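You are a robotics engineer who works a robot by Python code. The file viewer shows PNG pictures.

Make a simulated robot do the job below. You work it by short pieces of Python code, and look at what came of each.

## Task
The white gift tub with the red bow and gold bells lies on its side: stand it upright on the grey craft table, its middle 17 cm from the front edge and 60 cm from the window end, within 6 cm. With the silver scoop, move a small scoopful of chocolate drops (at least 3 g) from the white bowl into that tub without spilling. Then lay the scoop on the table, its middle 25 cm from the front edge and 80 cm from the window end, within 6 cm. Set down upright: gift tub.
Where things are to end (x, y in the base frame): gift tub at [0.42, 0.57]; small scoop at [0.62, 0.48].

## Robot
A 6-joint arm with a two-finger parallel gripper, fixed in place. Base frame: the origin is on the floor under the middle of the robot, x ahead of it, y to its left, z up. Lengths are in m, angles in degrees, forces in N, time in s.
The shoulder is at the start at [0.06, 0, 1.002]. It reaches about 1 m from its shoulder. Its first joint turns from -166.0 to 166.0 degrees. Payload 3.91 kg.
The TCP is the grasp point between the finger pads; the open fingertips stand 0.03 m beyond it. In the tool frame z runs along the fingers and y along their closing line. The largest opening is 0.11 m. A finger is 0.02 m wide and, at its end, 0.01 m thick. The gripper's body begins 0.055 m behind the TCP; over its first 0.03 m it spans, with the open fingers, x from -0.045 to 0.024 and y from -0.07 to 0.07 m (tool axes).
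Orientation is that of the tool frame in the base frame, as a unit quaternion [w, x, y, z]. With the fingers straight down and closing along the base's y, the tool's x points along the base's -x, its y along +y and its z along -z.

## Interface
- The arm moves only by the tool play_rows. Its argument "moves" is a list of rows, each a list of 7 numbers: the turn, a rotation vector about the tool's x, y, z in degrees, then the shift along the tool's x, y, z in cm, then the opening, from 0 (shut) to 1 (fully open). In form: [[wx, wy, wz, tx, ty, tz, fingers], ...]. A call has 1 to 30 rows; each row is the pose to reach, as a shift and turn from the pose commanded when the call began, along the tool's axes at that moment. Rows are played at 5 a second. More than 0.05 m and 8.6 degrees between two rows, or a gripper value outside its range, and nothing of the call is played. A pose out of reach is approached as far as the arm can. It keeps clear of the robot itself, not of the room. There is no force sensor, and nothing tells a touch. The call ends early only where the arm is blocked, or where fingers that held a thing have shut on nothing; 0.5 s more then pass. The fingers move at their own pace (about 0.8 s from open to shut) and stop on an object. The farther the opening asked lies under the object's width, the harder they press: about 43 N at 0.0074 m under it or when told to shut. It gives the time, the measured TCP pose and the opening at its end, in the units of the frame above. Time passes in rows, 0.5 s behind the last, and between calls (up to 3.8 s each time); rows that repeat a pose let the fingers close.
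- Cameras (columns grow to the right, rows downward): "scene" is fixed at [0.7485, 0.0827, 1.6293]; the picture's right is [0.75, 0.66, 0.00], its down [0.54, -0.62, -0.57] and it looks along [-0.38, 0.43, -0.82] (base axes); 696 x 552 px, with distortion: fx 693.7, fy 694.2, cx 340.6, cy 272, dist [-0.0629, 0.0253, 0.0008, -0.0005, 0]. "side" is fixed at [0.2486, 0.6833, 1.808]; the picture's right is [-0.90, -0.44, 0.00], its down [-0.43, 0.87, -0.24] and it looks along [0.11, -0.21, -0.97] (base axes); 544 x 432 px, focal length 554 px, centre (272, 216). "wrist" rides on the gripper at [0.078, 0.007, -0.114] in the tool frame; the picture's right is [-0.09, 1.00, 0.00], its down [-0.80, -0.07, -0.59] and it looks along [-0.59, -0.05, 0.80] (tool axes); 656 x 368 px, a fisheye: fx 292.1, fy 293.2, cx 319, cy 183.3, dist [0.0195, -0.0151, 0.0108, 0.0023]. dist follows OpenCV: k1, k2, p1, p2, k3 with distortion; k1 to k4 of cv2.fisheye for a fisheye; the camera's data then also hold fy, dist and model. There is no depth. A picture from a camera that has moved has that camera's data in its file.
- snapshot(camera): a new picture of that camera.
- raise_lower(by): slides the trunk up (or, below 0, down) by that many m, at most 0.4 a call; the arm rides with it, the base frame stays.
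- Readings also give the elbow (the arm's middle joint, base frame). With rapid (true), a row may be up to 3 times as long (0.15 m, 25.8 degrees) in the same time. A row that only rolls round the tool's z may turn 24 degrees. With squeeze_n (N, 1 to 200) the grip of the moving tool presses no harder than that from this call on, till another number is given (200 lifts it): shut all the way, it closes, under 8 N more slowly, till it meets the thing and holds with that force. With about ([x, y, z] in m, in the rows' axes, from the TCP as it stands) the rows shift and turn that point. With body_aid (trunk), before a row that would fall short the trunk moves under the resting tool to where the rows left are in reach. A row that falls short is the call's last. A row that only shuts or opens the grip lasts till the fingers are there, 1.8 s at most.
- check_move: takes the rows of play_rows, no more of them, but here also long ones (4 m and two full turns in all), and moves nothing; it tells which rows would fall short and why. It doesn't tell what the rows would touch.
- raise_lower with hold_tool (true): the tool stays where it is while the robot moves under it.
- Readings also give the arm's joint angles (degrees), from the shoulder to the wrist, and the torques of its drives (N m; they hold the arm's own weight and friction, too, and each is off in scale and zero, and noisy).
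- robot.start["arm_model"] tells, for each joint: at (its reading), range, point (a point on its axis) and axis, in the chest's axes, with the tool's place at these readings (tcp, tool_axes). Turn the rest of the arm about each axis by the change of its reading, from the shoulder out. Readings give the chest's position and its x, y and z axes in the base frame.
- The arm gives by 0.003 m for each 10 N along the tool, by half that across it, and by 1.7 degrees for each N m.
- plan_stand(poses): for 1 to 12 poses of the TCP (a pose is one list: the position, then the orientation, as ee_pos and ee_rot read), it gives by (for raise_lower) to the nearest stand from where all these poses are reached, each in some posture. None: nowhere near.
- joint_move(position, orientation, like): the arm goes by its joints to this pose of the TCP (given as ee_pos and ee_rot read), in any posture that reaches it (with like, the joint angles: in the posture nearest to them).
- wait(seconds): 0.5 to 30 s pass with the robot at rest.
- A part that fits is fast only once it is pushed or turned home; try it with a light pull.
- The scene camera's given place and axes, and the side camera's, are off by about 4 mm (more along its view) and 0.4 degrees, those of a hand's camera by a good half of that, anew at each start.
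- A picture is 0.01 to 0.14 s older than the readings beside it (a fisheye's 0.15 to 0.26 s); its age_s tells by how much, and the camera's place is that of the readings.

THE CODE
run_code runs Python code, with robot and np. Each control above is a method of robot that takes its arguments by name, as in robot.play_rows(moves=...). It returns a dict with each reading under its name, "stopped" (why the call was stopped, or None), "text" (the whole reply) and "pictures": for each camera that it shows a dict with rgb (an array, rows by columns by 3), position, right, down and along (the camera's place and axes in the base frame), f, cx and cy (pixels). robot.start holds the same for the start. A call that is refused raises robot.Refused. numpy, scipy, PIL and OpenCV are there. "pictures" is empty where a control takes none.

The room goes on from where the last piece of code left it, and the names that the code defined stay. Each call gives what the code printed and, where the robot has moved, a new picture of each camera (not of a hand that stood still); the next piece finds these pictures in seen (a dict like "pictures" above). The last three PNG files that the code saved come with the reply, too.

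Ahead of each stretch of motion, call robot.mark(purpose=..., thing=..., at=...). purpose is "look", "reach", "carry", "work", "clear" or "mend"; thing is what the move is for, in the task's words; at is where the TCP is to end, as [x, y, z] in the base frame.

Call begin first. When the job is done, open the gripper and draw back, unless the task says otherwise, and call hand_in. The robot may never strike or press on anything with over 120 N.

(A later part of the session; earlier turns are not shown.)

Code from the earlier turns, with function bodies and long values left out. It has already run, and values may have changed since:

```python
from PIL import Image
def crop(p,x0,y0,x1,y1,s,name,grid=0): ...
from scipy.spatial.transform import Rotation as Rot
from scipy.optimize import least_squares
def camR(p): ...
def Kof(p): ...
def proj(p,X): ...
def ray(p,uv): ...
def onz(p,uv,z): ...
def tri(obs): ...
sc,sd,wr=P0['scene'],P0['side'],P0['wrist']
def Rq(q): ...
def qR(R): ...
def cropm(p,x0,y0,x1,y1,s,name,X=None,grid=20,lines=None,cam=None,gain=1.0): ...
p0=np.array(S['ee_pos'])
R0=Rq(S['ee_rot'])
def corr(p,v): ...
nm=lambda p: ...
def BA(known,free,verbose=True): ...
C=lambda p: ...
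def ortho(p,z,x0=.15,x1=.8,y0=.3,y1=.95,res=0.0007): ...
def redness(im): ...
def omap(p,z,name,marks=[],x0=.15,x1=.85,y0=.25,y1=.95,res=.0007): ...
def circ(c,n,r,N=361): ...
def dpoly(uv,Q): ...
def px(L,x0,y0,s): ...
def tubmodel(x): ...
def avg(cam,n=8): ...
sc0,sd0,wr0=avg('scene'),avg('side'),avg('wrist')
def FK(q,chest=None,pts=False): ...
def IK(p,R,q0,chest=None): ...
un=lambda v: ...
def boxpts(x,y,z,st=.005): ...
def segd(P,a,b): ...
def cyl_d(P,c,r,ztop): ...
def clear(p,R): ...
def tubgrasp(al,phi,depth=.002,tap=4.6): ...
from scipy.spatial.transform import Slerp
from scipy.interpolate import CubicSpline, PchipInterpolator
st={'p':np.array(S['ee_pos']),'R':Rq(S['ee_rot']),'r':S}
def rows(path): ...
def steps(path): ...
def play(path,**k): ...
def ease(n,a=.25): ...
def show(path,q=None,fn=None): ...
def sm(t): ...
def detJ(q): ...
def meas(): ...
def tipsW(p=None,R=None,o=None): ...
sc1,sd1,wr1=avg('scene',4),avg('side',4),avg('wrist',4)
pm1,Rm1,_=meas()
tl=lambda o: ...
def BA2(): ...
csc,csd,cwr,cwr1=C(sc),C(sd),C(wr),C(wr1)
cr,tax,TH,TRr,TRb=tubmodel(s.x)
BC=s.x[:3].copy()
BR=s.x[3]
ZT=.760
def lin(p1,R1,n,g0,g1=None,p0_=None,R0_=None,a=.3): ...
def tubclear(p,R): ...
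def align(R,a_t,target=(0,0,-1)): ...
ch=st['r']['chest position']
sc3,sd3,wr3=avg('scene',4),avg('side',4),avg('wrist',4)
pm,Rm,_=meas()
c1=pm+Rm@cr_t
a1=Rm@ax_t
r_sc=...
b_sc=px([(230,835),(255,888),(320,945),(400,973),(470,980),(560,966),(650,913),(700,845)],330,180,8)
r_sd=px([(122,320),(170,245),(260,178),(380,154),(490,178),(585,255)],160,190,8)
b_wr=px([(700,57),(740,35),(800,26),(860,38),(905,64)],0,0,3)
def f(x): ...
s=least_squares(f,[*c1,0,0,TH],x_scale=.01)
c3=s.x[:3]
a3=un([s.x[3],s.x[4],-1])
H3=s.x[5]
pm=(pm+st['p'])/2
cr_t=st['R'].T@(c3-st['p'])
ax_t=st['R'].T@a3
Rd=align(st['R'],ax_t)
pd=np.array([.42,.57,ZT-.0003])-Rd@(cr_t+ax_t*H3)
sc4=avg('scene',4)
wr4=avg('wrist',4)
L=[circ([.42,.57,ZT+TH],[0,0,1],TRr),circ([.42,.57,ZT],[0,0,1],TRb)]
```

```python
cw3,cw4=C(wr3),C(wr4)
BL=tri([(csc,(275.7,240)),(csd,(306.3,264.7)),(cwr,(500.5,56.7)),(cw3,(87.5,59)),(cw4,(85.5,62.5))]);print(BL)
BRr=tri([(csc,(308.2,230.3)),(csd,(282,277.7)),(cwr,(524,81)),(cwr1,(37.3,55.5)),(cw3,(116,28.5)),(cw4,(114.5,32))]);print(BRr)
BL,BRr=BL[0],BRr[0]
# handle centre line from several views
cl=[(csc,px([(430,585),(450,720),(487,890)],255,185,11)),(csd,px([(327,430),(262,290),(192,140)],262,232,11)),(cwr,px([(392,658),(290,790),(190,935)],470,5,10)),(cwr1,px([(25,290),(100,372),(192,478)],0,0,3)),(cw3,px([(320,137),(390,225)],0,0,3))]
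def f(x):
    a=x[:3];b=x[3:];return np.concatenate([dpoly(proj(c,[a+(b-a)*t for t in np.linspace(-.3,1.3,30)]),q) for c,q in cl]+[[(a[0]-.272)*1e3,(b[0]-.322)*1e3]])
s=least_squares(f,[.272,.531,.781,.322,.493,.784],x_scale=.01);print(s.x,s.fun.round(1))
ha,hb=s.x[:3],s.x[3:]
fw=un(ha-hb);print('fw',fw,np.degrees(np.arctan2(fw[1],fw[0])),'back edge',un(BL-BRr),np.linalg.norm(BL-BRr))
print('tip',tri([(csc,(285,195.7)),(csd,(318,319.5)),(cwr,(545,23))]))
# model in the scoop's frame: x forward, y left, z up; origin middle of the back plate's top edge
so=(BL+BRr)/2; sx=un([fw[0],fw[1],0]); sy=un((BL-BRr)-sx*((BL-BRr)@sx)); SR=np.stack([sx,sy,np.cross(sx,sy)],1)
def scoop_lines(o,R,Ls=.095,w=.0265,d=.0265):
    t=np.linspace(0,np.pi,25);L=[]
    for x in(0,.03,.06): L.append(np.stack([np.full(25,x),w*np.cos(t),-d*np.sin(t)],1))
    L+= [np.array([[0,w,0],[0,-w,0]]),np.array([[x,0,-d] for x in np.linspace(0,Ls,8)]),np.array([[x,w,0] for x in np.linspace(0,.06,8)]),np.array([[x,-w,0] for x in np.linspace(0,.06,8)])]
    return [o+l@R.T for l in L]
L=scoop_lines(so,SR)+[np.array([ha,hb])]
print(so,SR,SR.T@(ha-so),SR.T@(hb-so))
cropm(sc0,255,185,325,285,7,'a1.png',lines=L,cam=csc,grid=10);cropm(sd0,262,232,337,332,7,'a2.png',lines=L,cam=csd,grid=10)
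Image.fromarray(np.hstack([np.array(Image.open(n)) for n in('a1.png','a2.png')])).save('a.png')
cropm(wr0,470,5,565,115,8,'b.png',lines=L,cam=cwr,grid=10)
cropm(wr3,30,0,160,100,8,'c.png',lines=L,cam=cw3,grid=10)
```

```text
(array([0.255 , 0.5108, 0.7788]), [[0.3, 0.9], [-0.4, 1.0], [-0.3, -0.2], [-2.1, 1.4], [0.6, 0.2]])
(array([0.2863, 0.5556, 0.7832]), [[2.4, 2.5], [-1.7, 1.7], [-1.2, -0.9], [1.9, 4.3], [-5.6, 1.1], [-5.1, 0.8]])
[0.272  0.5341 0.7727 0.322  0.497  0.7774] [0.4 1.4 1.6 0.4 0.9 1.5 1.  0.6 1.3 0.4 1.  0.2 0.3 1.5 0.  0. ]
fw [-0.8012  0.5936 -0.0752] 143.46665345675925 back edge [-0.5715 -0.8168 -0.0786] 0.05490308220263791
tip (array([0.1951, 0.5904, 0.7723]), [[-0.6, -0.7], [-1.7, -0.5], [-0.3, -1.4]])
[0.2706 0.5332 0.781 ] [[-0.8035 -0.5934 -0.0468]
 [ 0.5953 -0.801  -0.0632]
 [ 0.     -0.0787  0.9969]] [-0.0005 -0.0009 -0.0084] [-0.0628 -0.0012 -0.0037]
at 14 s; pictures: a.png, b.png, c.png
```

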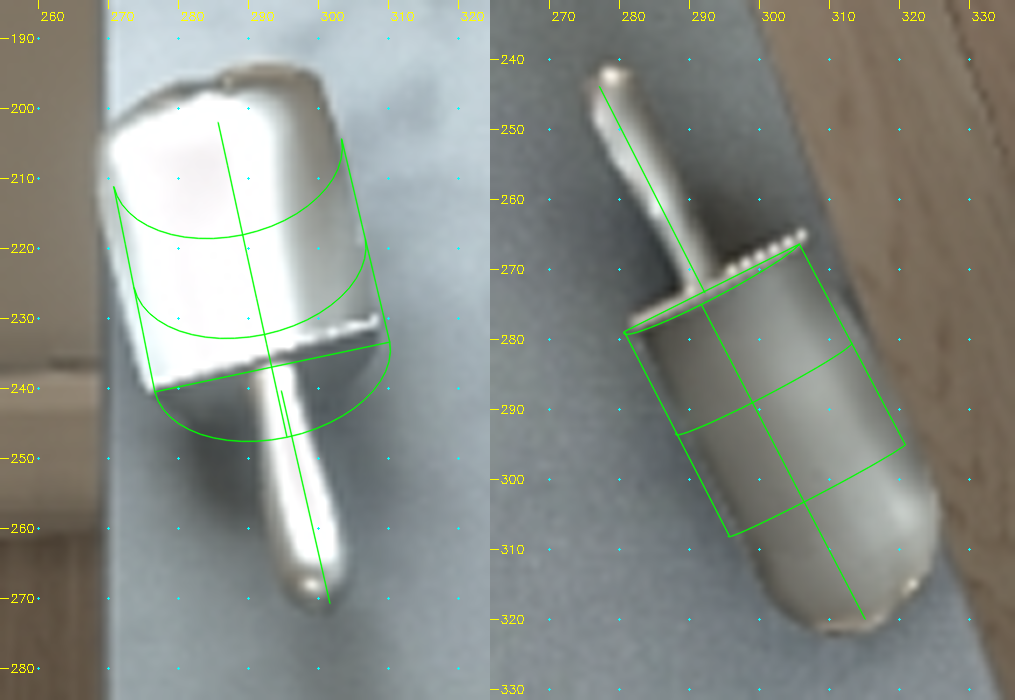

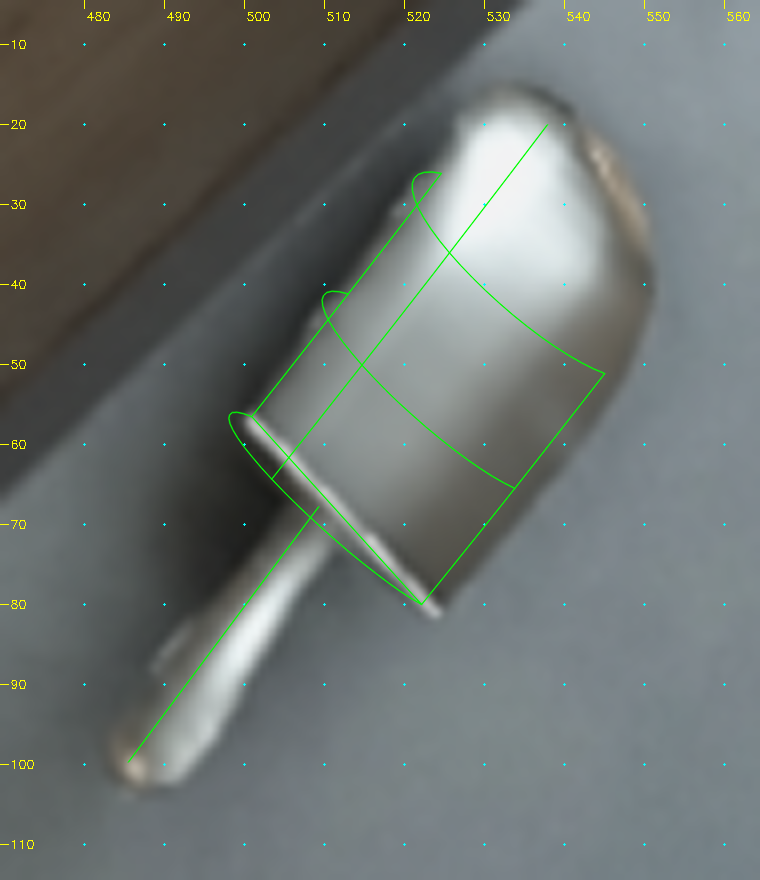

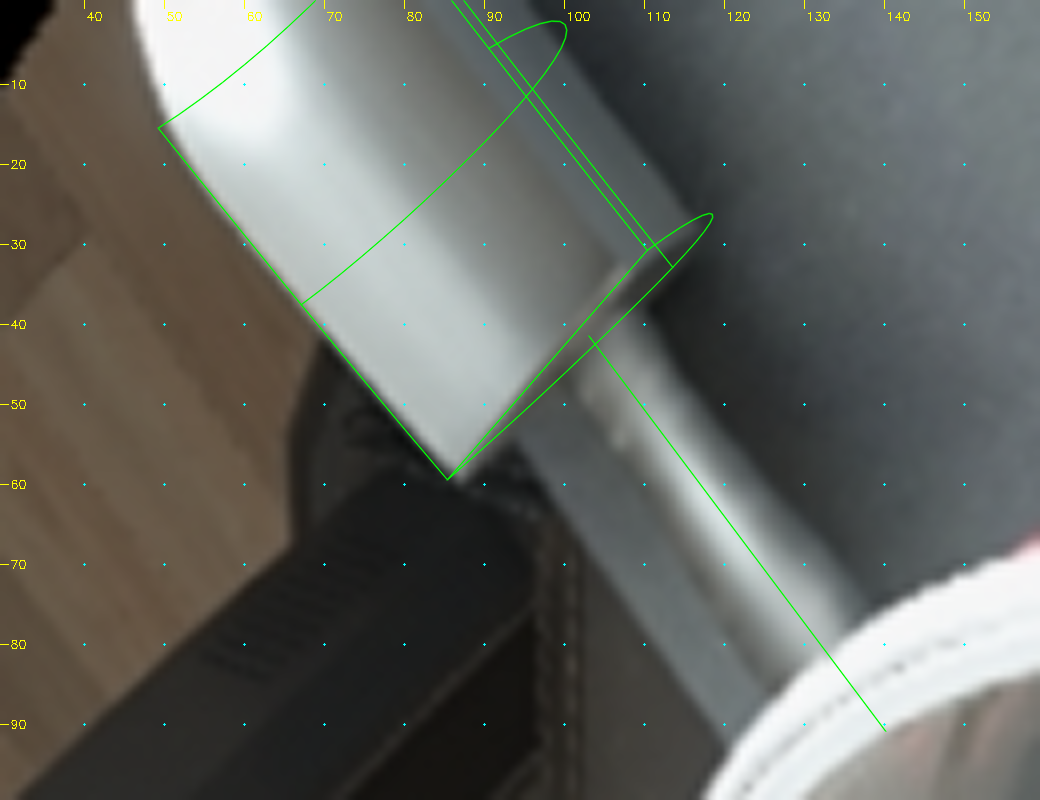

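```python
BL=tri([(csc,(275.7,240)),(csd,(306.3,264.7)),(cwr,(500.5,56.7)),(cw3,(86.5,59))]);print(BL)
BRr=tri([(csc,(308.2,230.3)),(csd,(282,277.7)),(cwr,(524,81)),(cwr1,(37.3,55.5)),(cw3,(107,33))]);print(BRr)
BL,BRr=BL[0],BRr[0]
def sdl(uv,Q):
    out=[]
    for q in Q:
        i=min(np.linalg.norm(uv-q,axis=1).argmin(),len(uv)-2); d=un(uv[i+1]-uv[i]); e=q-uv[i]; out.append(d[0]*e[1]-d[1]*e[0])
    return np.array(out)
for use in([0,1,2,3,4],[0,1,3,4],[0,1,2,3],[0,1,2,4]):
    def f(x):
        a=x[:3];b=x[3:];return np.concatenate([sdl(proj(cl[i][0],[a+(b-a)*t for t in np.linspace(-.3,1.3,60)]),cl[i][1]) for i in use]+[[(a[0]-.272)*1e3,(b[0]-.322)*1e3]])
    s=least_squares(f,[.272,.531,.781,.322,.493,.784],x_scale=.01);print(s.x,s.fun.round(1))
    if len(use)==5: ha,hb=s.x[:3].copy(),s.x[3:].copy()
fw=un(ha-hb);so=(BL+BRr)/2; sx=un([fw[0],fw[1],0]); sy=un((BL-BRr)-sx*((BL-BRr)@sx)); SR=np.stack([sx,sy,np.cross(sx,sy)],1)
print(so,SR,SR.T@(ha-so),SR.T@(hb-so),np.linalg.norm(BL-BRr))
L=scoop_lines(so,SR,d=.024)+[np.array([ha,hb])]
cropm(sc0,255,185,325,285,7,'a1.png',lines=L,cam=csc,grid=10);cropm(sd0,262,232,337,332,7,'a2.png',lines=L,cam=csd,grid=10)
Image.fromarray(np.hstack([np.array(Image.open(n)) for n in('a1.png','a2.png')])).save('a.png')
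cropm(wr0,470,5,565,115,8,'b.png',lines=L,cam=cwr,grid=10)
cropm(wr3,30,0,160,100,8,'c.png',lines=L,cam=cw3,grid=10)
```

```text
(array([0.2549, 0.5107, 0.7791]), [[0.3, 0.8], [-0.4, 1.0], [-0.3, -0.2], [-1.2, 1.6]])
(array([0.285 , 0.5533, 0.789 ]), [[0.7, 0.6], [-0.4, 0.5], [-0.0, -0.6], [0.1, 1.0], [-1.9, 1.2]])
[0.272  0.5341 0.7727 0.322  0.497  0.7774] [ 0.4  1.4  1.6  0.4  0.9  1.5 -1.  -0.6 -1.3  0.4 -1.   0.2 -0.3 -1.5 -0.  -0. ]
[0.272  0.534  0.7724 0.322  0.497  0.7764] [ 0.4  1.3  1.5  0.4  0.9  1.5  0.1 -1.4 -0.4 -0.1 -1.  -0.  -0. ]
[0.272  0.5329 0.7757 0.322  0.494  0.7846] [ 0.   0.7  0.5 -0.3 -0.2 -0.1 -0.3  0.5  0.1  0.5 -1.   0.1  0.  -0. ]
[0.272  0.534  0.7726 0.322  0.4966 0.777 ] [ 0.4  1.3  1.4  0.4  0.8  1.3 -1.1 -0.8 -1.6 -0.3 -1.5 -0.   0. ]
[0.27   0.532  0.7841] [[-0.8035 -0.5847 -0.1119]
 [ 0.5953 -0.7892 -0.1511]
 [ 0.     -0.1881  0.9822]] [-0.0004 -0.0007 -0.0117] [-0.0626 -0.0016 -0.0071] 0.0531477585628847
at 14 s; pictures: a.png, b.png, c.png
```

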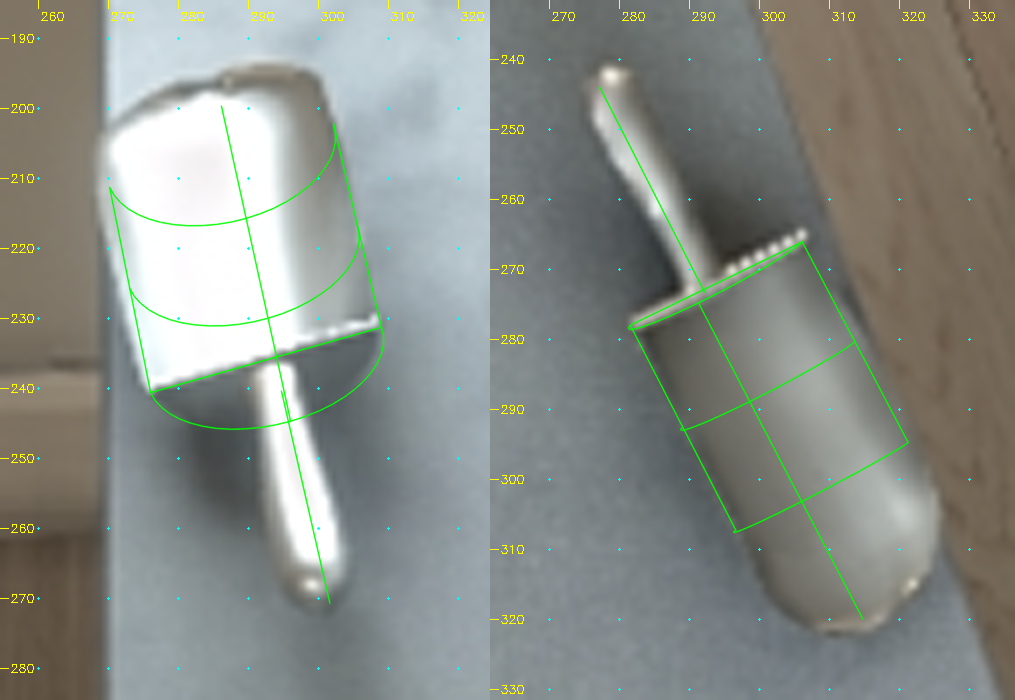

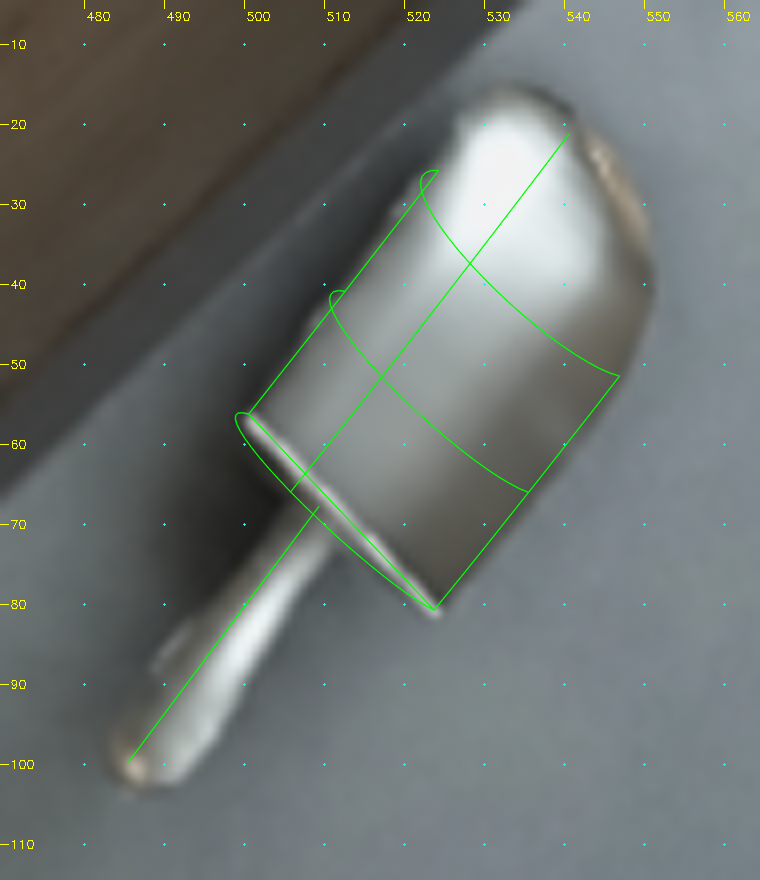

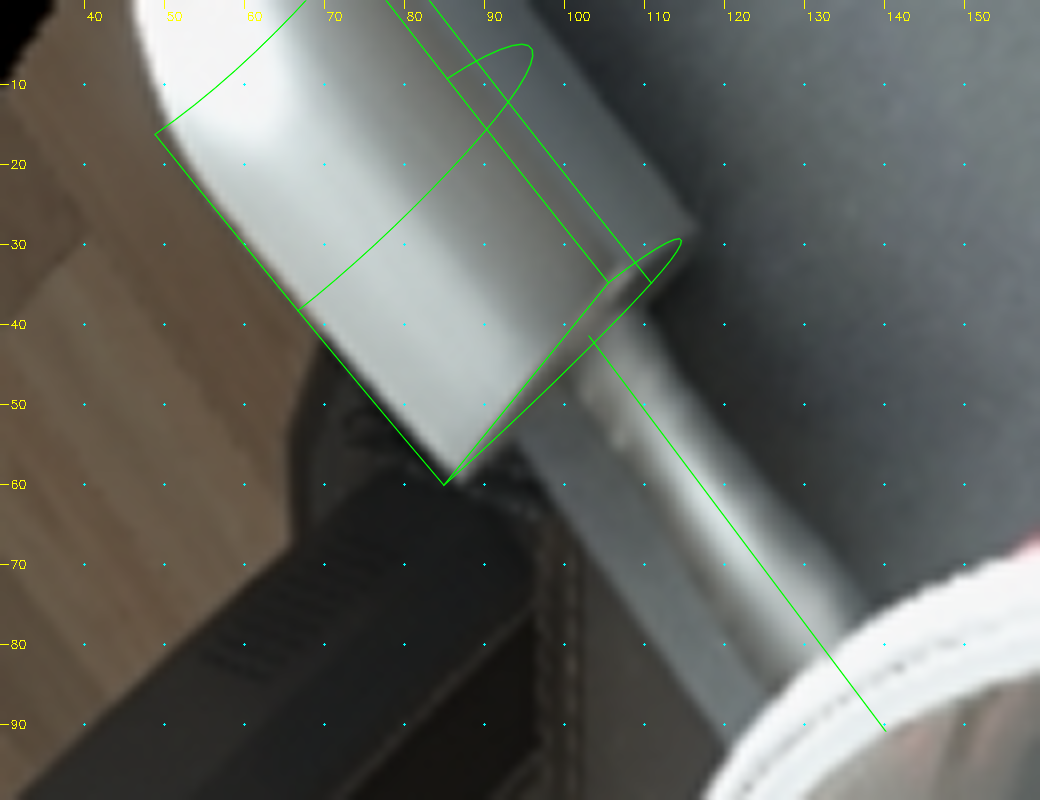

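```python
def boxlines(x,y,z):
    L=[]
    for zz in z: L.append(np.array([[x[0],y[0],zz],[x[1],y[0],zz],[x[1],y[1],zz],[x[0],y[1],zz],[x[0],y[0],zz]]))
    for xx in x:
        for yy in y: L.append(np.array([[xx,yy,z[0]],[xx,yy,z[1]]]))
    return L
HB=boxlines((-.024,.024),(-.056,.056),(-.112,-.055))+boxlines((-.045,-.024),(-.016,.016),(-.1,-.06))
cropm(sc,0,120,180,310,5,'a.png',lines=[p0+l@R0.T for l in HB],cam=csc)
pm4,Rm4,_=meas()
cropm(sc4,370,120,520,270,6,'b.png',lines=[pm4+l@Rm4.T for l in HB],cam=csc)
cropm(sd1,200,100,370,240,6,'c.png',lines=[pm1+l@Rm1.T for l in HB],cam=csd)
```

```text
at 14 s; pictures: a.png, b.png, c.png
```

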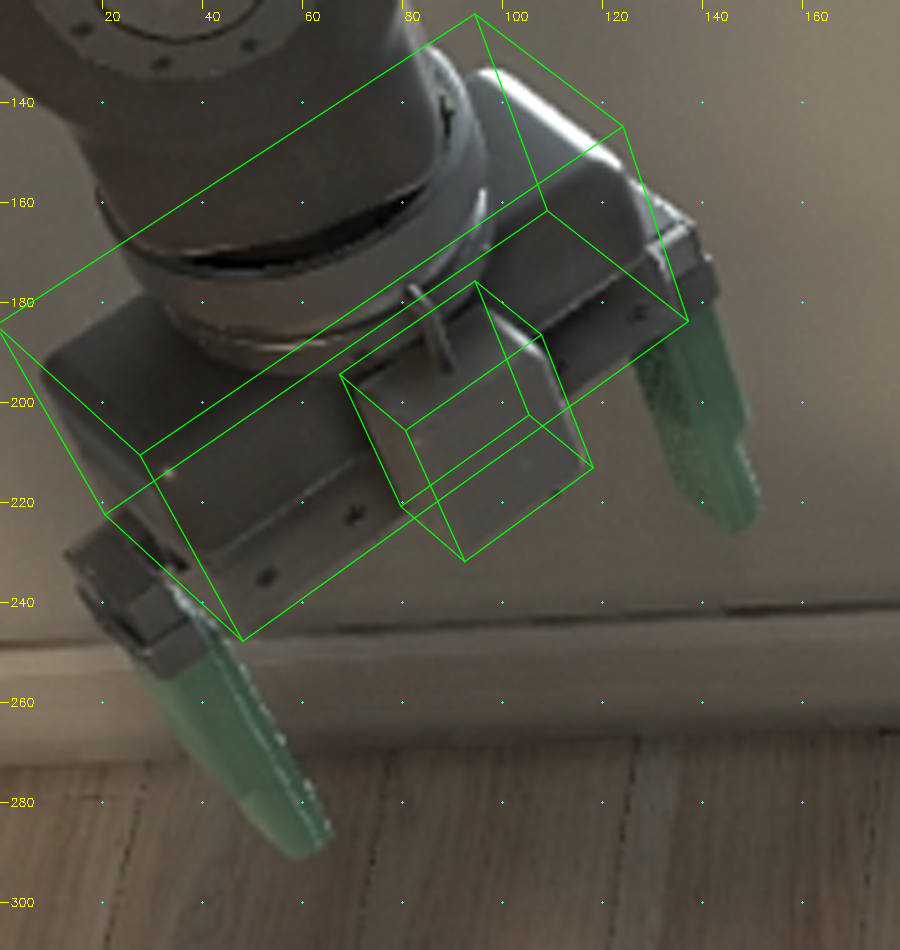

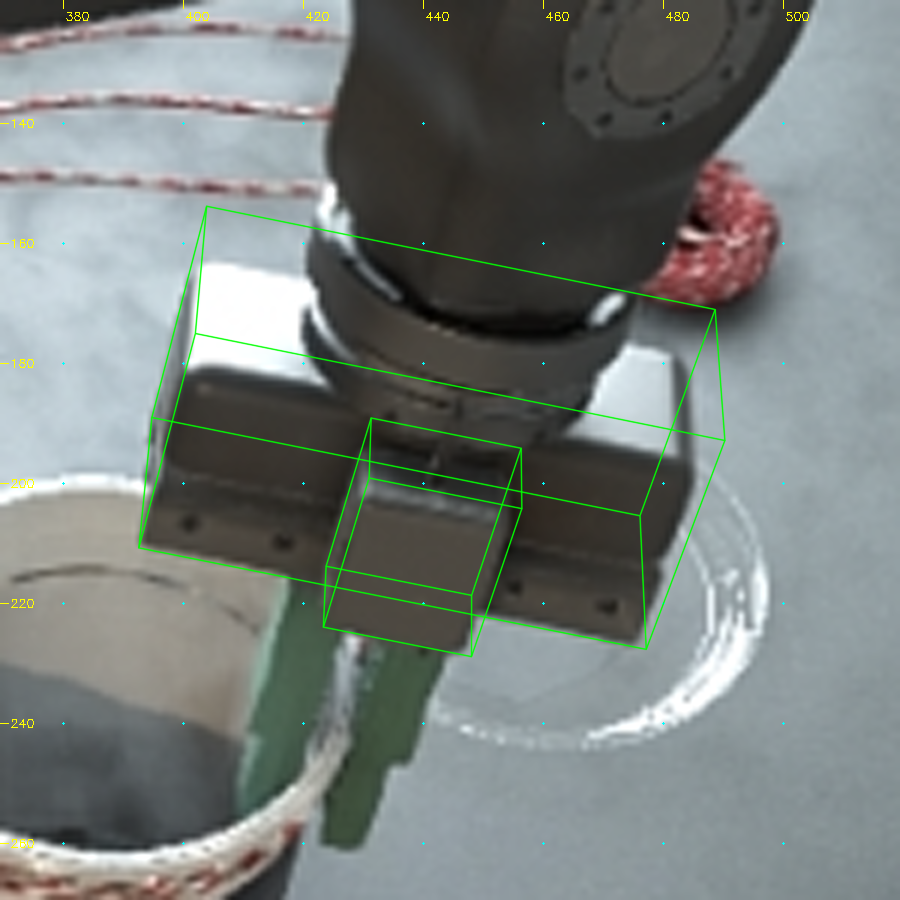

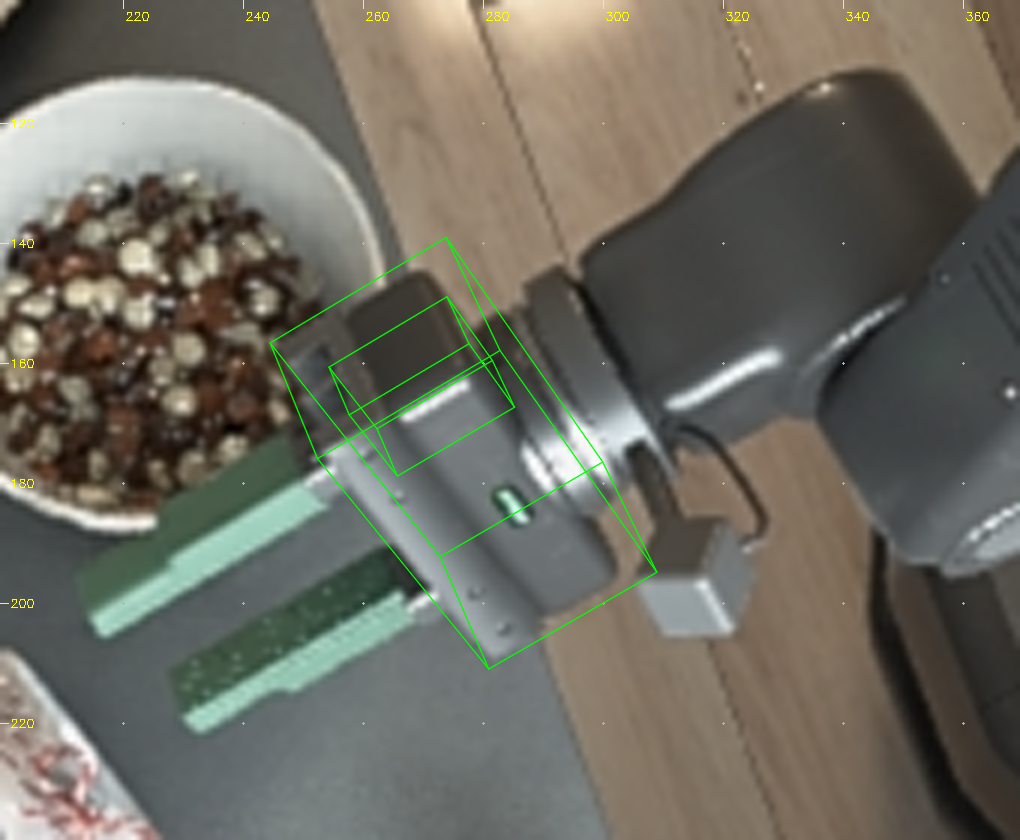

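```python
HAND=np.vstack([boxpts((-.025,.025),(-.056,.056),(-.105,-.055)),boxpts((-.046,-.02),(-.017,.017),(-.1,-.058)),boxpts((.02,.1),(-.015,.03),(-.145,-.1))]+[circ([0,0,z],[0,0,1],.04 if z>-.15 else .048,40) for z in np.arange(-.25,-.104,.01)])
def FING(o): return np.vstack([boxpts((-.01,.01),sorted((s*o/2,s*(o/2+.01))),(0,.03),.0025) for s in(-1,1)]+[boxpts((-.01,.01),sorted((s*o/2,s*(o/2+.015))),(-.055,.003),.0025) for s in(-1,1)])
TC=np.array([.419,.571,ZT+TH+.002])
def clear2(p,R,o=.03):
    P=p+HAND@R.T;F=p+FING(o)@R.T
    return dict(tub=cyl_d(P,TC,.059,TC[2]).min().round(3),ftub=cyl_d(F,TC,.059,TC[2]).min().round(3),bowl=cyl_d(P,BC,BR,BC[2]).min().round(3),ftable=(F[:,2].min()-ZT).round(4))
ha,hb=np.array([.272,.5333,.775]),np.array([.322,.495,.782])
def scoopgrasp(th,roll,at=.04,past=.008):
    f_=un((ha-hb)*[1,1,0]); l_=np.cross([0,0,1],f_); Rs=np.stack([f_,l_,[0,0,1]],1)@Rot.from_euler('x',-roll,degrees=True).as_matrix()
    t=np.radians(th); z=Rs@[np.sin(t),0,-np.cos(t)]; x=Rs@[np.cos(t),0,np.sin(t)]; R=np.stack([x,np.cross(z,x),z],1)
    g=ha+un(hb-ha)*at; return g-z*(.03-past),R
for th in(15,25,35,45):
    for roll in(11,15):
        p,R=scoopgrasp(th,roll); q,e=IK(p,R,[-60,55,0,70,20,60,90],ch); print(th,roll,p,q.round(0),{k:float(v) for k,v in clear2(p,R).items()})
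```

```text
15 11 [0.3056 0.5024 0.8003] [-66.  53.   0.  83.  23.  32.  83.] {'tub': 0.019, 'ftub': 0.042, 'bowl': 0.082, 'ftable': 0.0045}
15 15 [0.3047 0.5013 0.7999] [-66.  52.   0.  85.  25.  27.  80.] {'tub': 0.024, 'ftub': 0.043, 'bowl': 0.082, 'ftable': 0.003}
25 11 [0.3086 0.5005 0.799 ] [-60.  54.   0.  81.  40.  38.  65.] {'tub': 0.017, 'ftub': 0.04, 'bowl': 0.066, 'ftable': 0.0034}
25 15 [0.3078 0.4994 0.7987] [-60.  53.   0.  83.  44.  34.  60.] {'tub': 0.022, 'ftub': 0.042, 'bowl': 0.067, 'ftable': 0.0019}
35 11 [0.3115 0.4987 0.7971] [-55.  56.   0.  79.  52.  46.  52.] {'tub': 0.015, 'ftub': 0.039, 'bowl': 0.047, 'ftable': 0.0026}
35 15 [0.3107 0.4977 0.7968] [-55.  55.   0.  80.  56.  43.  46.] {'tub': 0.02, 'ftub': 0.04, 'bowl': 0.048, 'ftable': 0.0011}
45 11 [0.3141 0.4973 0.7947] [-51.  59.   0.  76.  60.  55.  43.] {'tub': 0.014, 'ftub': 0.037, 'bowl': 0.027, 'ftable': 0.0022}
45 15 [0.3135 0.4965 0.7944] [-51.  59.   0.  78.  64.  53.  37.] {'tub': 0.018, 'ftub': 0.038, 'bowl': 0.028, 'ftable': 0.0007}
at 14 s; pictures: none, as the robot has not moved
```

```python
def spl(W,n,g,a=.2,rw=.25):
    """W: list of (p,R) after the present pose; smooth path, eased in time"""
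    W=[(st['p'],st['R'])]+list(W); Rr=W[0][1]
    X=np.array([np.concatenate([p,Rot.from_matrix(R@Rr.T).as_rotvec()*rw]) for p,R in W])
    d=np.concatenate([[0],np.cumsum(np.linalg.norm(np.diff(X,axis=0),axis=1))]); cs=CubicSpline(d/d[-1],X,bc_type='natural')
    return [(cs(s)[:3],Rot.from_rotvec(cs(s)[3:]/rw).as_matrix()@Rr,g(s) if callable(g) else g) for s in ease(n,a)]
def mixR(A,B,t): return Slerp([0,1],Rot.from_matrix([A,B]))(t).as_matrix()
ps,Rs=scoopgrasp(30,11)
pps=ps+SR[:,2]*.03-Rs[:,2]*.01
R_=st['R'];P_=st['p']
W=[(P_+[.002,.002,.03],R_),(P_+[-.004,-.003,.056],R_),(np.array([.40,.555,.945]),mixR(R_,Rs,.35)),(np.array([.335,.505,.915]),mixR(R_,Rs,.8)),(pps+[-.001,-.003,.035],Rs),(pps,Rs)]
path=spl(W,20,.29)
print(steps(path)); show(path,fn=clear2); print(robot.check_move(moves=rows(path))['text'])
```

```text
(np.float64(0.02239731868460305), np.float64(5.352809741124324))
[0.462  0.6004 0.8771] 0.29 [-63.  76.   0.  20.  -8.  97. 119.] 0.0 {'tub': 0.04, 'ftub': 0.0, 'bowl': 0.16, 'ftable': 0.0829}
[0.4631 0.6015 0.8864] 0.29 [-63.  76.   0.  18.  -8.  98. 119.] 0.0 {'tub': 0.05, 'ftub': 0.0, 'bowl': 0.167, 'ftable': 0.0921}
[0.4637 0.6021 0.9021] 0.29 [-63.  76.   0.  17.  -8. 100. 119.] 0.0 {'tub': 0.065, 'ftub': 0.0, 'bowl': 0.18, 'ftable': 0.1078}
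[0.4598 0.5989 0.9239] 0.29 [-64.  74.   0.  18.  -8. 101. 119.] 0.0 {'tub': 0.086, 'ftub': 0.005, 'bowl': 0.197, 'ftable': 0.1296}
[0.4504 0.5915 0.9414] 0.29 [-64.  70.   0.  23.  -7.  99. 119.] 0.0 {'tub': 0.103, 'ftub': 0.022, 'bowl': 0.208, 'ftable': 0.1473}
[0.4376 0.5822 0.9492] 0.29 [-64.  65.   0.  31.  -5.  94. 118.] 0.0 {'tub': 0.111, 'ftub': 0.03, 'bowl': 0.208, 'ftable': 0.1556}
[0.423  0.5716 0.9501] 0.29 [-64.  60.   0.  40.  -2.  87. 116.] 0.0 {'tub': 0.113, 'ftub': 0.032, 'bowl': 0.202, 'ftable': 0.1575}
[0.4077 0.5607 0.9471] 0.29 [-63.  56.   0.  47.   2.  80. 113.] 0.0 {'tub': 0.113, 'ftub': 0.03, 'bowl': 0.192, 'ftable': 0.1557}
[0.3933 0.55   0.9431] 0.29 [-63.  53.   0.  54.   5.  73. 109.] 0.0 {'tub': 0.109, 'ftub': 0.026, 'bowl': 0.182, 'ftable': 0.1517}
[0.3802 0.5399 0.9393] 0.29 [-62.  50.   0.  59.   9.  68. 105.] 0.0 {'tub': 0.104, 'ftub': 0.022, 'bowl': 0.173, 'ftable': 0.1481}
[0.368  0.5304 0.935 ] 0.29 [-62.  48.   0.  64.  13.  64. 101.] 0.0 {'tub': 0.097, 'ftub': 0.018, 'bowl': 0.164, 'ftable': 0.1429}
[0.3563 0.5212 0.9296] 0.29 [-61.  46.   0.  68.  17.  60.  96.] 0.0 {'tub': 0.091, 'ftub': 0.013, 'bowl': 0.155, 'ftable': 0.1367}
[0.3446 0.5122 0.9225] 0.29 [-61.  45.   0.  72.  21.  56.  90.] 0.0 {'tub': 0.084, 'ftub': 0.012, 'bowl': 0.145, 'ftable': 0.1288}
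[0.3326 0.5032 0.9129] 0.29 [-60.  44.   0.  76.  27.  53.  84.] 0.0 {'tub': 0.074, 'ftub': 0.024, 'bowl': 0.134, 'ftable': 0.1186}
[0.3207 0.4949 0.9002] 0.29 [-59.  44.   0.  79.  33.  50.  76.] 0.0 {'tub': 0.063, 'ftub': 0.036, 'bowl': 0.12, 'ftable': 0.1054}
[0.3116 0.489  0.8833] 0.29 [-58.  45.   0.  81.  39.  48.  68.] 0.0 {'tub': 0.049, 'ftub': 0.044, 'bowl': 0.105, 'ftable': 0.0882}
[0.3082 0.4877 0.8646] 0.29 [-58.  46.   0.  82.  42.  46.  64.] 0.0 {'tub': 0.036, 'ftub': 0.048, 'bowl': 0.091, 'ftable': 0.0694}
[0.3086 0.489  0.8491] 0.29 [-58.  48.   0.  82.  43.  45.  62.] 0.0 {'tub': 0.027, 'ftub': 0.047, 'bowl': 0.08, 'ftable': 0.0539}
[0.3094 0.4902 0.8393] 0.29 [-58.  49.   0.  81.  44.  45.  61.] 0.0 {'tub': 0.024, 'ftub': 0.046, 'bowl': 0.074, 'ftable': 0.0441}
[0.3097 0.4907 0.8361] 0.29 [-58.  50.   0.  81.  44.  44.  61.] 0.0 {'tub': 0.024, 'ftub': 0.045, 'bowl': 0.072, 'ftable': 0.0409}
every row is in reach
at 14 s; pictures: scene, wrist, side
```

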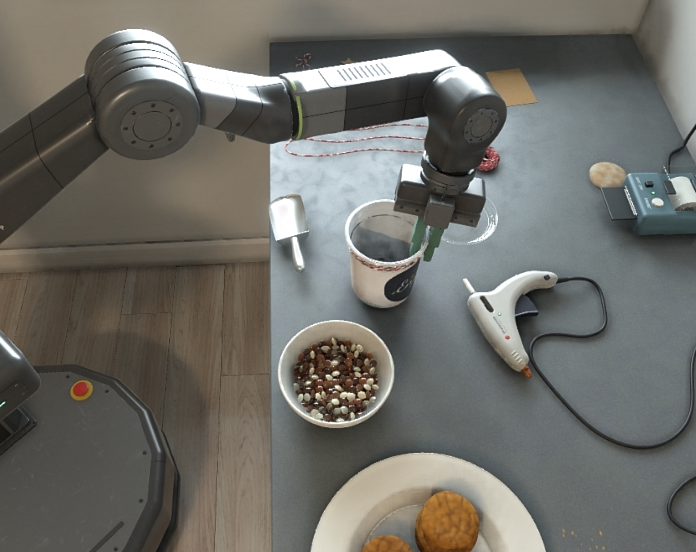

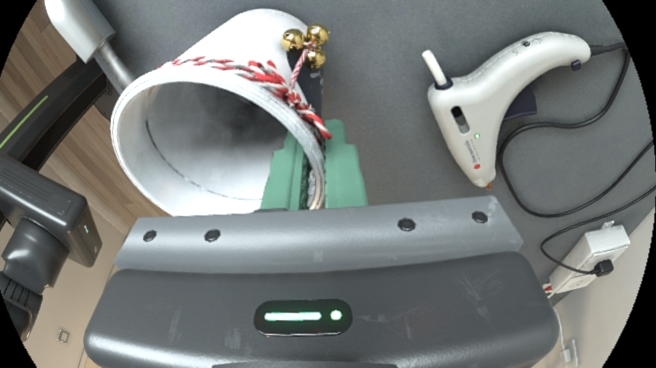

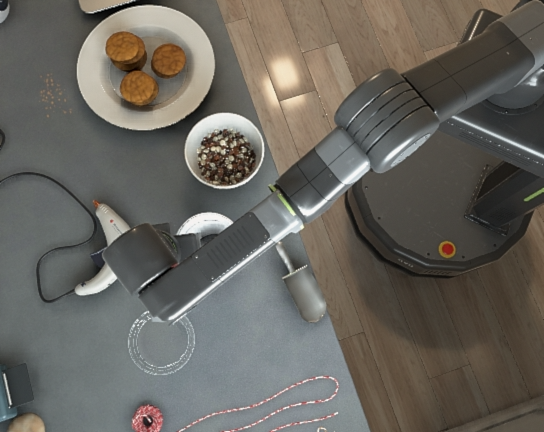

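```python
robot.mark(purpose='clear',thing='gift tub',at=P_.tolist())
r=play([(P_,R_,.29)])
if r['opening']>.025:
    W=[(P_+[.002,.002,.03],R_),(P_+[-.003,-.002,.058],R_),(np.array([.40,.555,.952]),mixR(R_,Rs,.35)),(np.array([.333,.503,.922]),mixR(R_,Rs,.8)),(pps+[-.001,-.003,.035],Rs),(pps,Rs)]
    robot.mark(purpose='reach',thing='silver scoop',at=ps.tolist())
    r=play(spl(W,19,.29))
```

```text
clock: 14.6
ee_pos: [0.4616, 0.6002, 0.8755]
ee_rot: [0.07, 0.468, 0.874, -0.105]
opening: 0.0325
joint angles: [-63.4, 75.6, 0.0, 20.9, -7.7, 95.6, 119.8]
joint torques: [-0.56, -45.12, 0.0, -9.82, -1.59, 0.09, 0.12]
elbow: [0.2425, 0.3609, 1.1559]
joints allow a turn about the tool's z of: [50.0, -290.0]
trunk travel left (down, up): [-0.417, 0.123]
chest position: [-0.0002, 0.0016, 1.0016]
chest axes: [[1.0, 0.0, -0.0008], [0.0, 1.0, -0.0025], [0.0008, 0.0025, 1.0]]
err mm [0.0148 0.1532 1.5047] deg [ 0.0165 -0.1348 -0.2792] None
clock: 18.7
ee_pos: [0.3106, 0.4916, 0.8363]
ee_rot: [-0.214, 0.286, 0.918, 0.172]
opening: 0.0325
joint angles: [-57.4, 49.6, 0.0, 81.5, 44.1, 44.3, 60.8]
joint torques: [-0.16, -31.99, 0.04, -6.72, -0.19, 0.01, 0.12]
elbow: [0.217, 0.2506, 1.3181]
joints allow a turn about the tool's z of: [110.0, -230.0]
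trunk travel left (down, up): [-0.417, 0.123]
chest position: [-0.0004, 0.0012, 1.0012]
chest axes: [[1.0, 0.0, -0.0006], [0.0, 1.0, -0.0017], [0.0006, 0.0017, 1.0]]
err mm [0.912  0.9356 0.2132] deg [ 0.1515 -0.0515 -0.1486] None
at 19 s; pictures: scene, wrist, side
```

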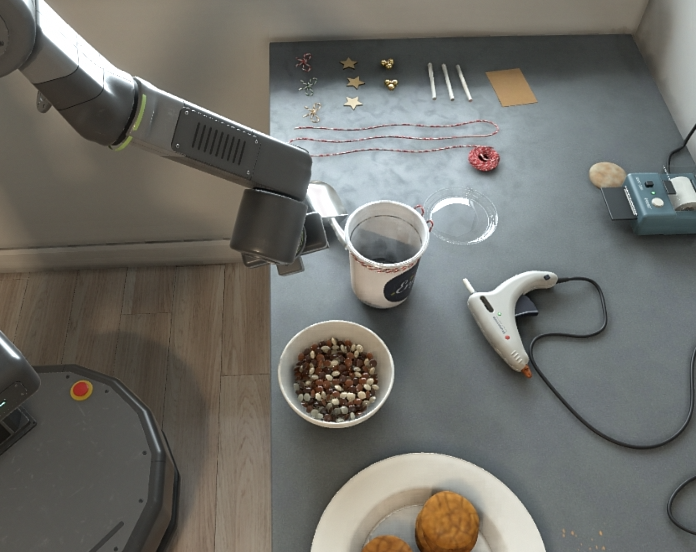

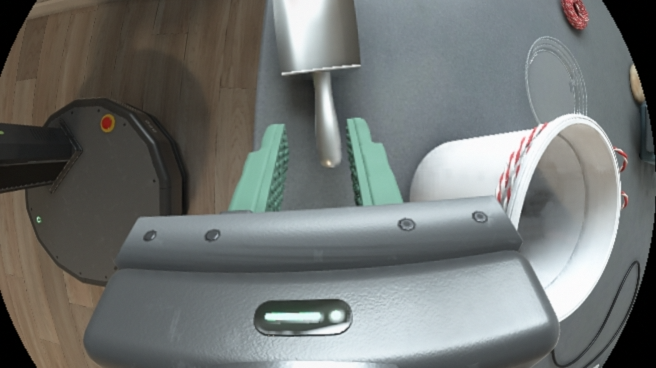

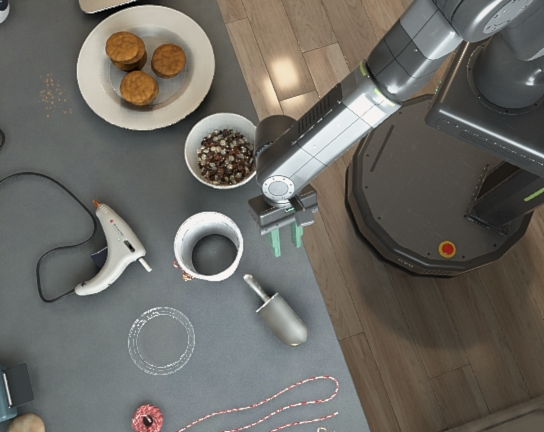

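```python
wr5_old=seen['wrist']; print({k:v['age_s'] for k,v in seen.items()})
sc5,sd5,wr5=avg('scene',4),avg('side',4),avg('wrist',4)
cropm(sc5,270,160,440,320,6,'a.png',grid=10)
cropm(sd5,160,180,340,360,6,'b.png',grid=10)
cropm(wr5,200,0,656,300,2.5,'c.png')
print(robot.snapshot(camera='side')['text'])
```

```text
{'scene': 0.019, 'wrist': 0.189, 'side': 0.018}
taken
at 20 s; pictures: a.png, b.png, c.png
```

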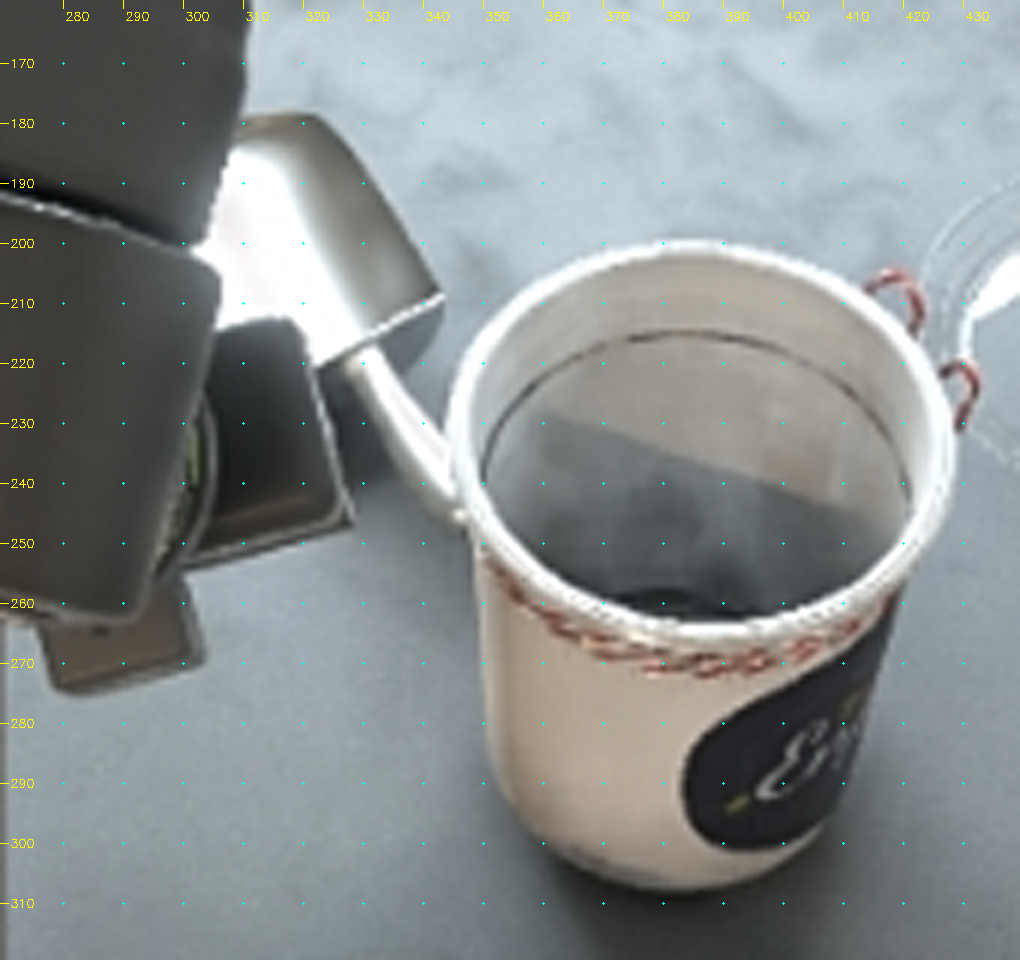

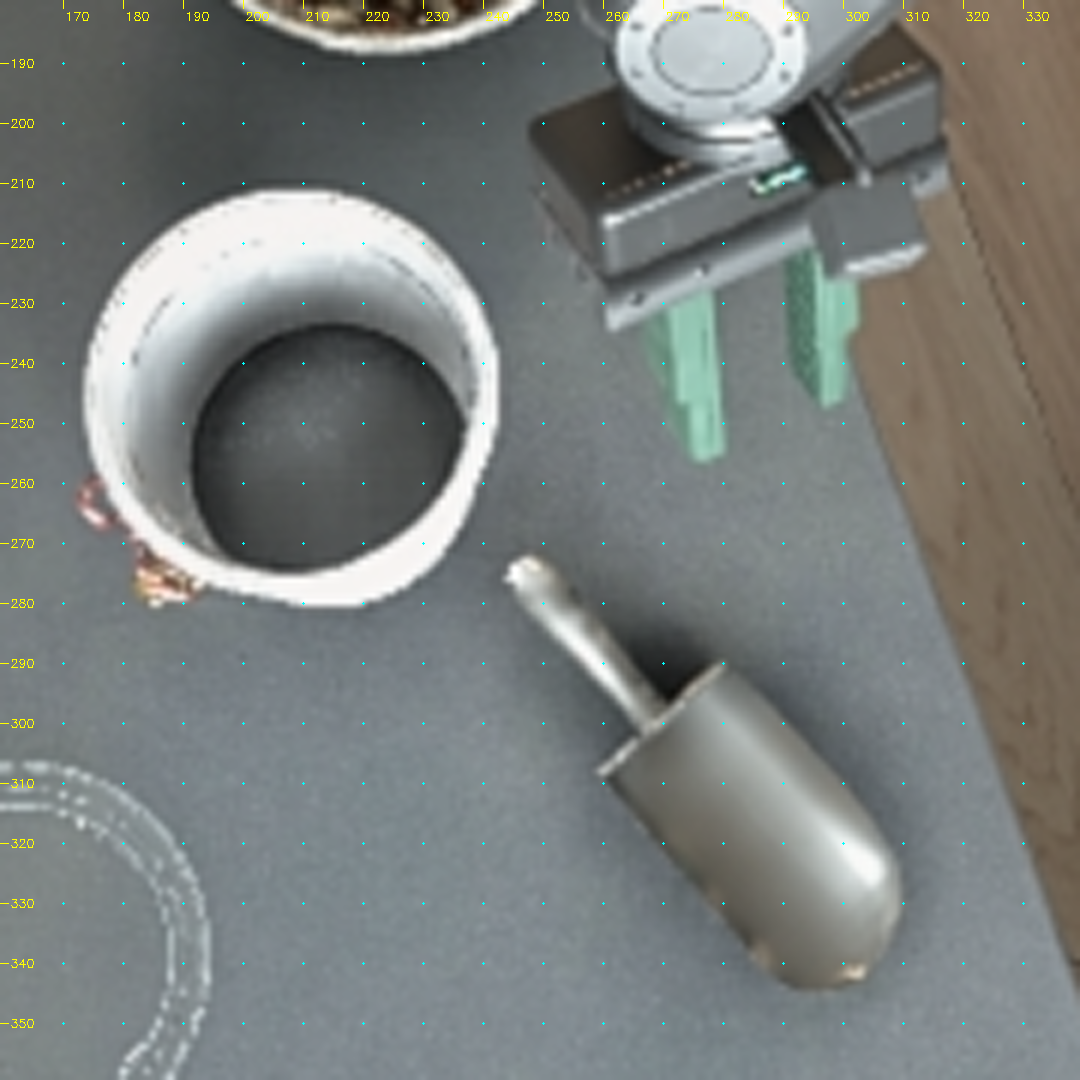

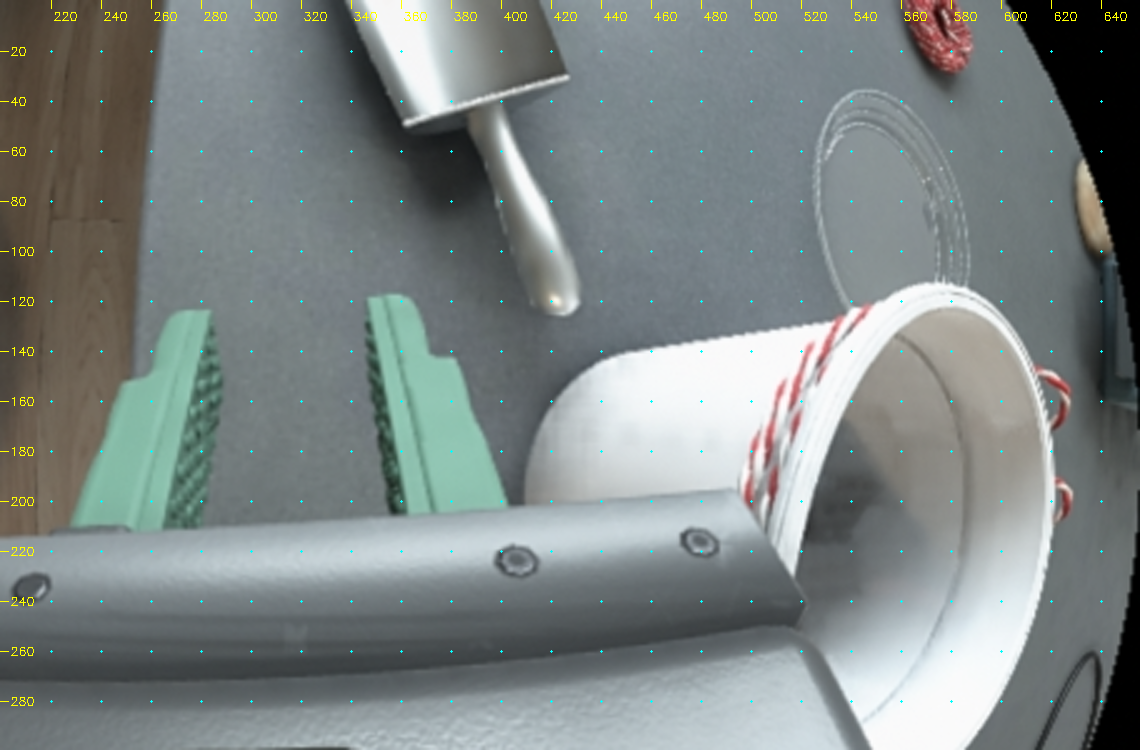

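```python
sc5,sd5,wr5=avg('scene',4),avg('side',4),avg('wrist',4)
cw5=C(wr5);cw5o=C(wr5_old)
print('old L',tri([(csc,(275.7,240)),(csd,(306.3,264.7)),(cwr,(500.5,56.7)),(cw5o,(281,73.5))]))
print('old R',tri([(csc,(308.2,230.3)),(csd,(282,277.7)),(cwr,(524,81)),(cwr1,(37.3,55.5)),(cw5o,(360.5,65.5))]))
BL2=tri([(csd,(279.7,290.3)),(cw5,(360.7,49))]);BR2=tri([(csc,(343.3,208.7)),(csd,(259.3,308.3)),(cw5,(427,30))]);print(BL2,BR2,np.linalg.norm(BL2[0]-BR2[0]))
print('end',tri([(csd,(245,273)),(cw5,(424.5,123.5)),(csc,(347,246.5))]))
cl2=[(csc,px([(362,362),(400,425),(448,492)],270,160,6)),(csd,px([(648,712),(590,647),(530,578)],160,180,6)),(cw5,px([(486,122),(520,210),(553,288)],200,0,2.5))]
def f(x):
    a=x[:3];b=x[3:];return np.concatenate([sdl(proj(c,[a+(b-a)*t for t in np.linspace(-.3,1.3,60)]),q) for c,q in cl2]+[[(a[0]-.292)*1e3,(b[0]-.35)*1e3]])
s=least_squares(f,[.292,.6,.776,.35,.575,.784],x_scale=.01);print(s.x,s.fun.round(1)); ha2,hb2=s.x[:3].copy(),s.x[3:].copy()
t_sc=px([(690,239),(580,262),(490,330),(446,430),(470,530),(940,520),(957,440),(920,350),(820,268)],270,160,6)
t_sd=px([(300,189),(190,217),(110,295),(83,390),(100,470),(400,220),(470,290),(500,385)],160,180,6)
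def f(x):
    A=circ(x[:3],[0,0,1],x[3]); return np.concatenate([dpoly(proj(csc,A),t_sc),dpoly(proj(csd,A),t_sd)])
s=least_squares(f,[.42,.57,.884,.058],x_scale=.01);print('tub',s.x,np.sqrt((s.fun**2).mean()));TC=s.x[:3]+[0,0,.002]
cropm(wr5_old,260,0,400,180,6,'a.png',grid=10,lines=[np.array([ha,hb])],cam=cw5o)
cropm(wr5,320,0,460,140,7,'b.png',grid=10,lines=[np.array([ha2,hb2])],cam=cw5)
cropm(sd5,230,260,330,355,10,'c.png',grid=10,lines=[np.array([ha2,hb2])],cam=csd)
```

```text
old L (array([0.2556, 0.5125, 0.781 ]), [[1.4, -0.4], [-1.1, 1.5], [1.4, 0.7], [-10.4, 4.6]])
old R (array([0.2856, 0.5538, 0.7919]), [[1.2, -0.6], [-0.8, 0.4], [1.2, 0.5], [1.9, -2.3], [-10.1, 3.2]])
(array([0.2787, 0.574 , 0.781 ]), [[-0.1, -0.0], [-0.1, -0.1]]) (array([0.2971, 0.6207, 0.7925]), [[0.4, -0.2], [-0.0, -0.2], [-0.8, -0.2]]) 0.05146000363711871
end (array([0.3482, 0.5735, 0.7854]), [[1.2, 0.0], [0.1, 1.0], [1.3, -0.1]])
[0.292  0.5967 0.7782 0.35   0.5736 0.7827] [ 0.2  0.8  0.5 -0.1 -0.2 -0.1 -0.5  0.6 -0.6  0.   0. ]
tub [0.4186 0.5692 0.8842 0.0584] 0.3837190631275143
at 20 s; pictures: a.png, b.png, c.png
```

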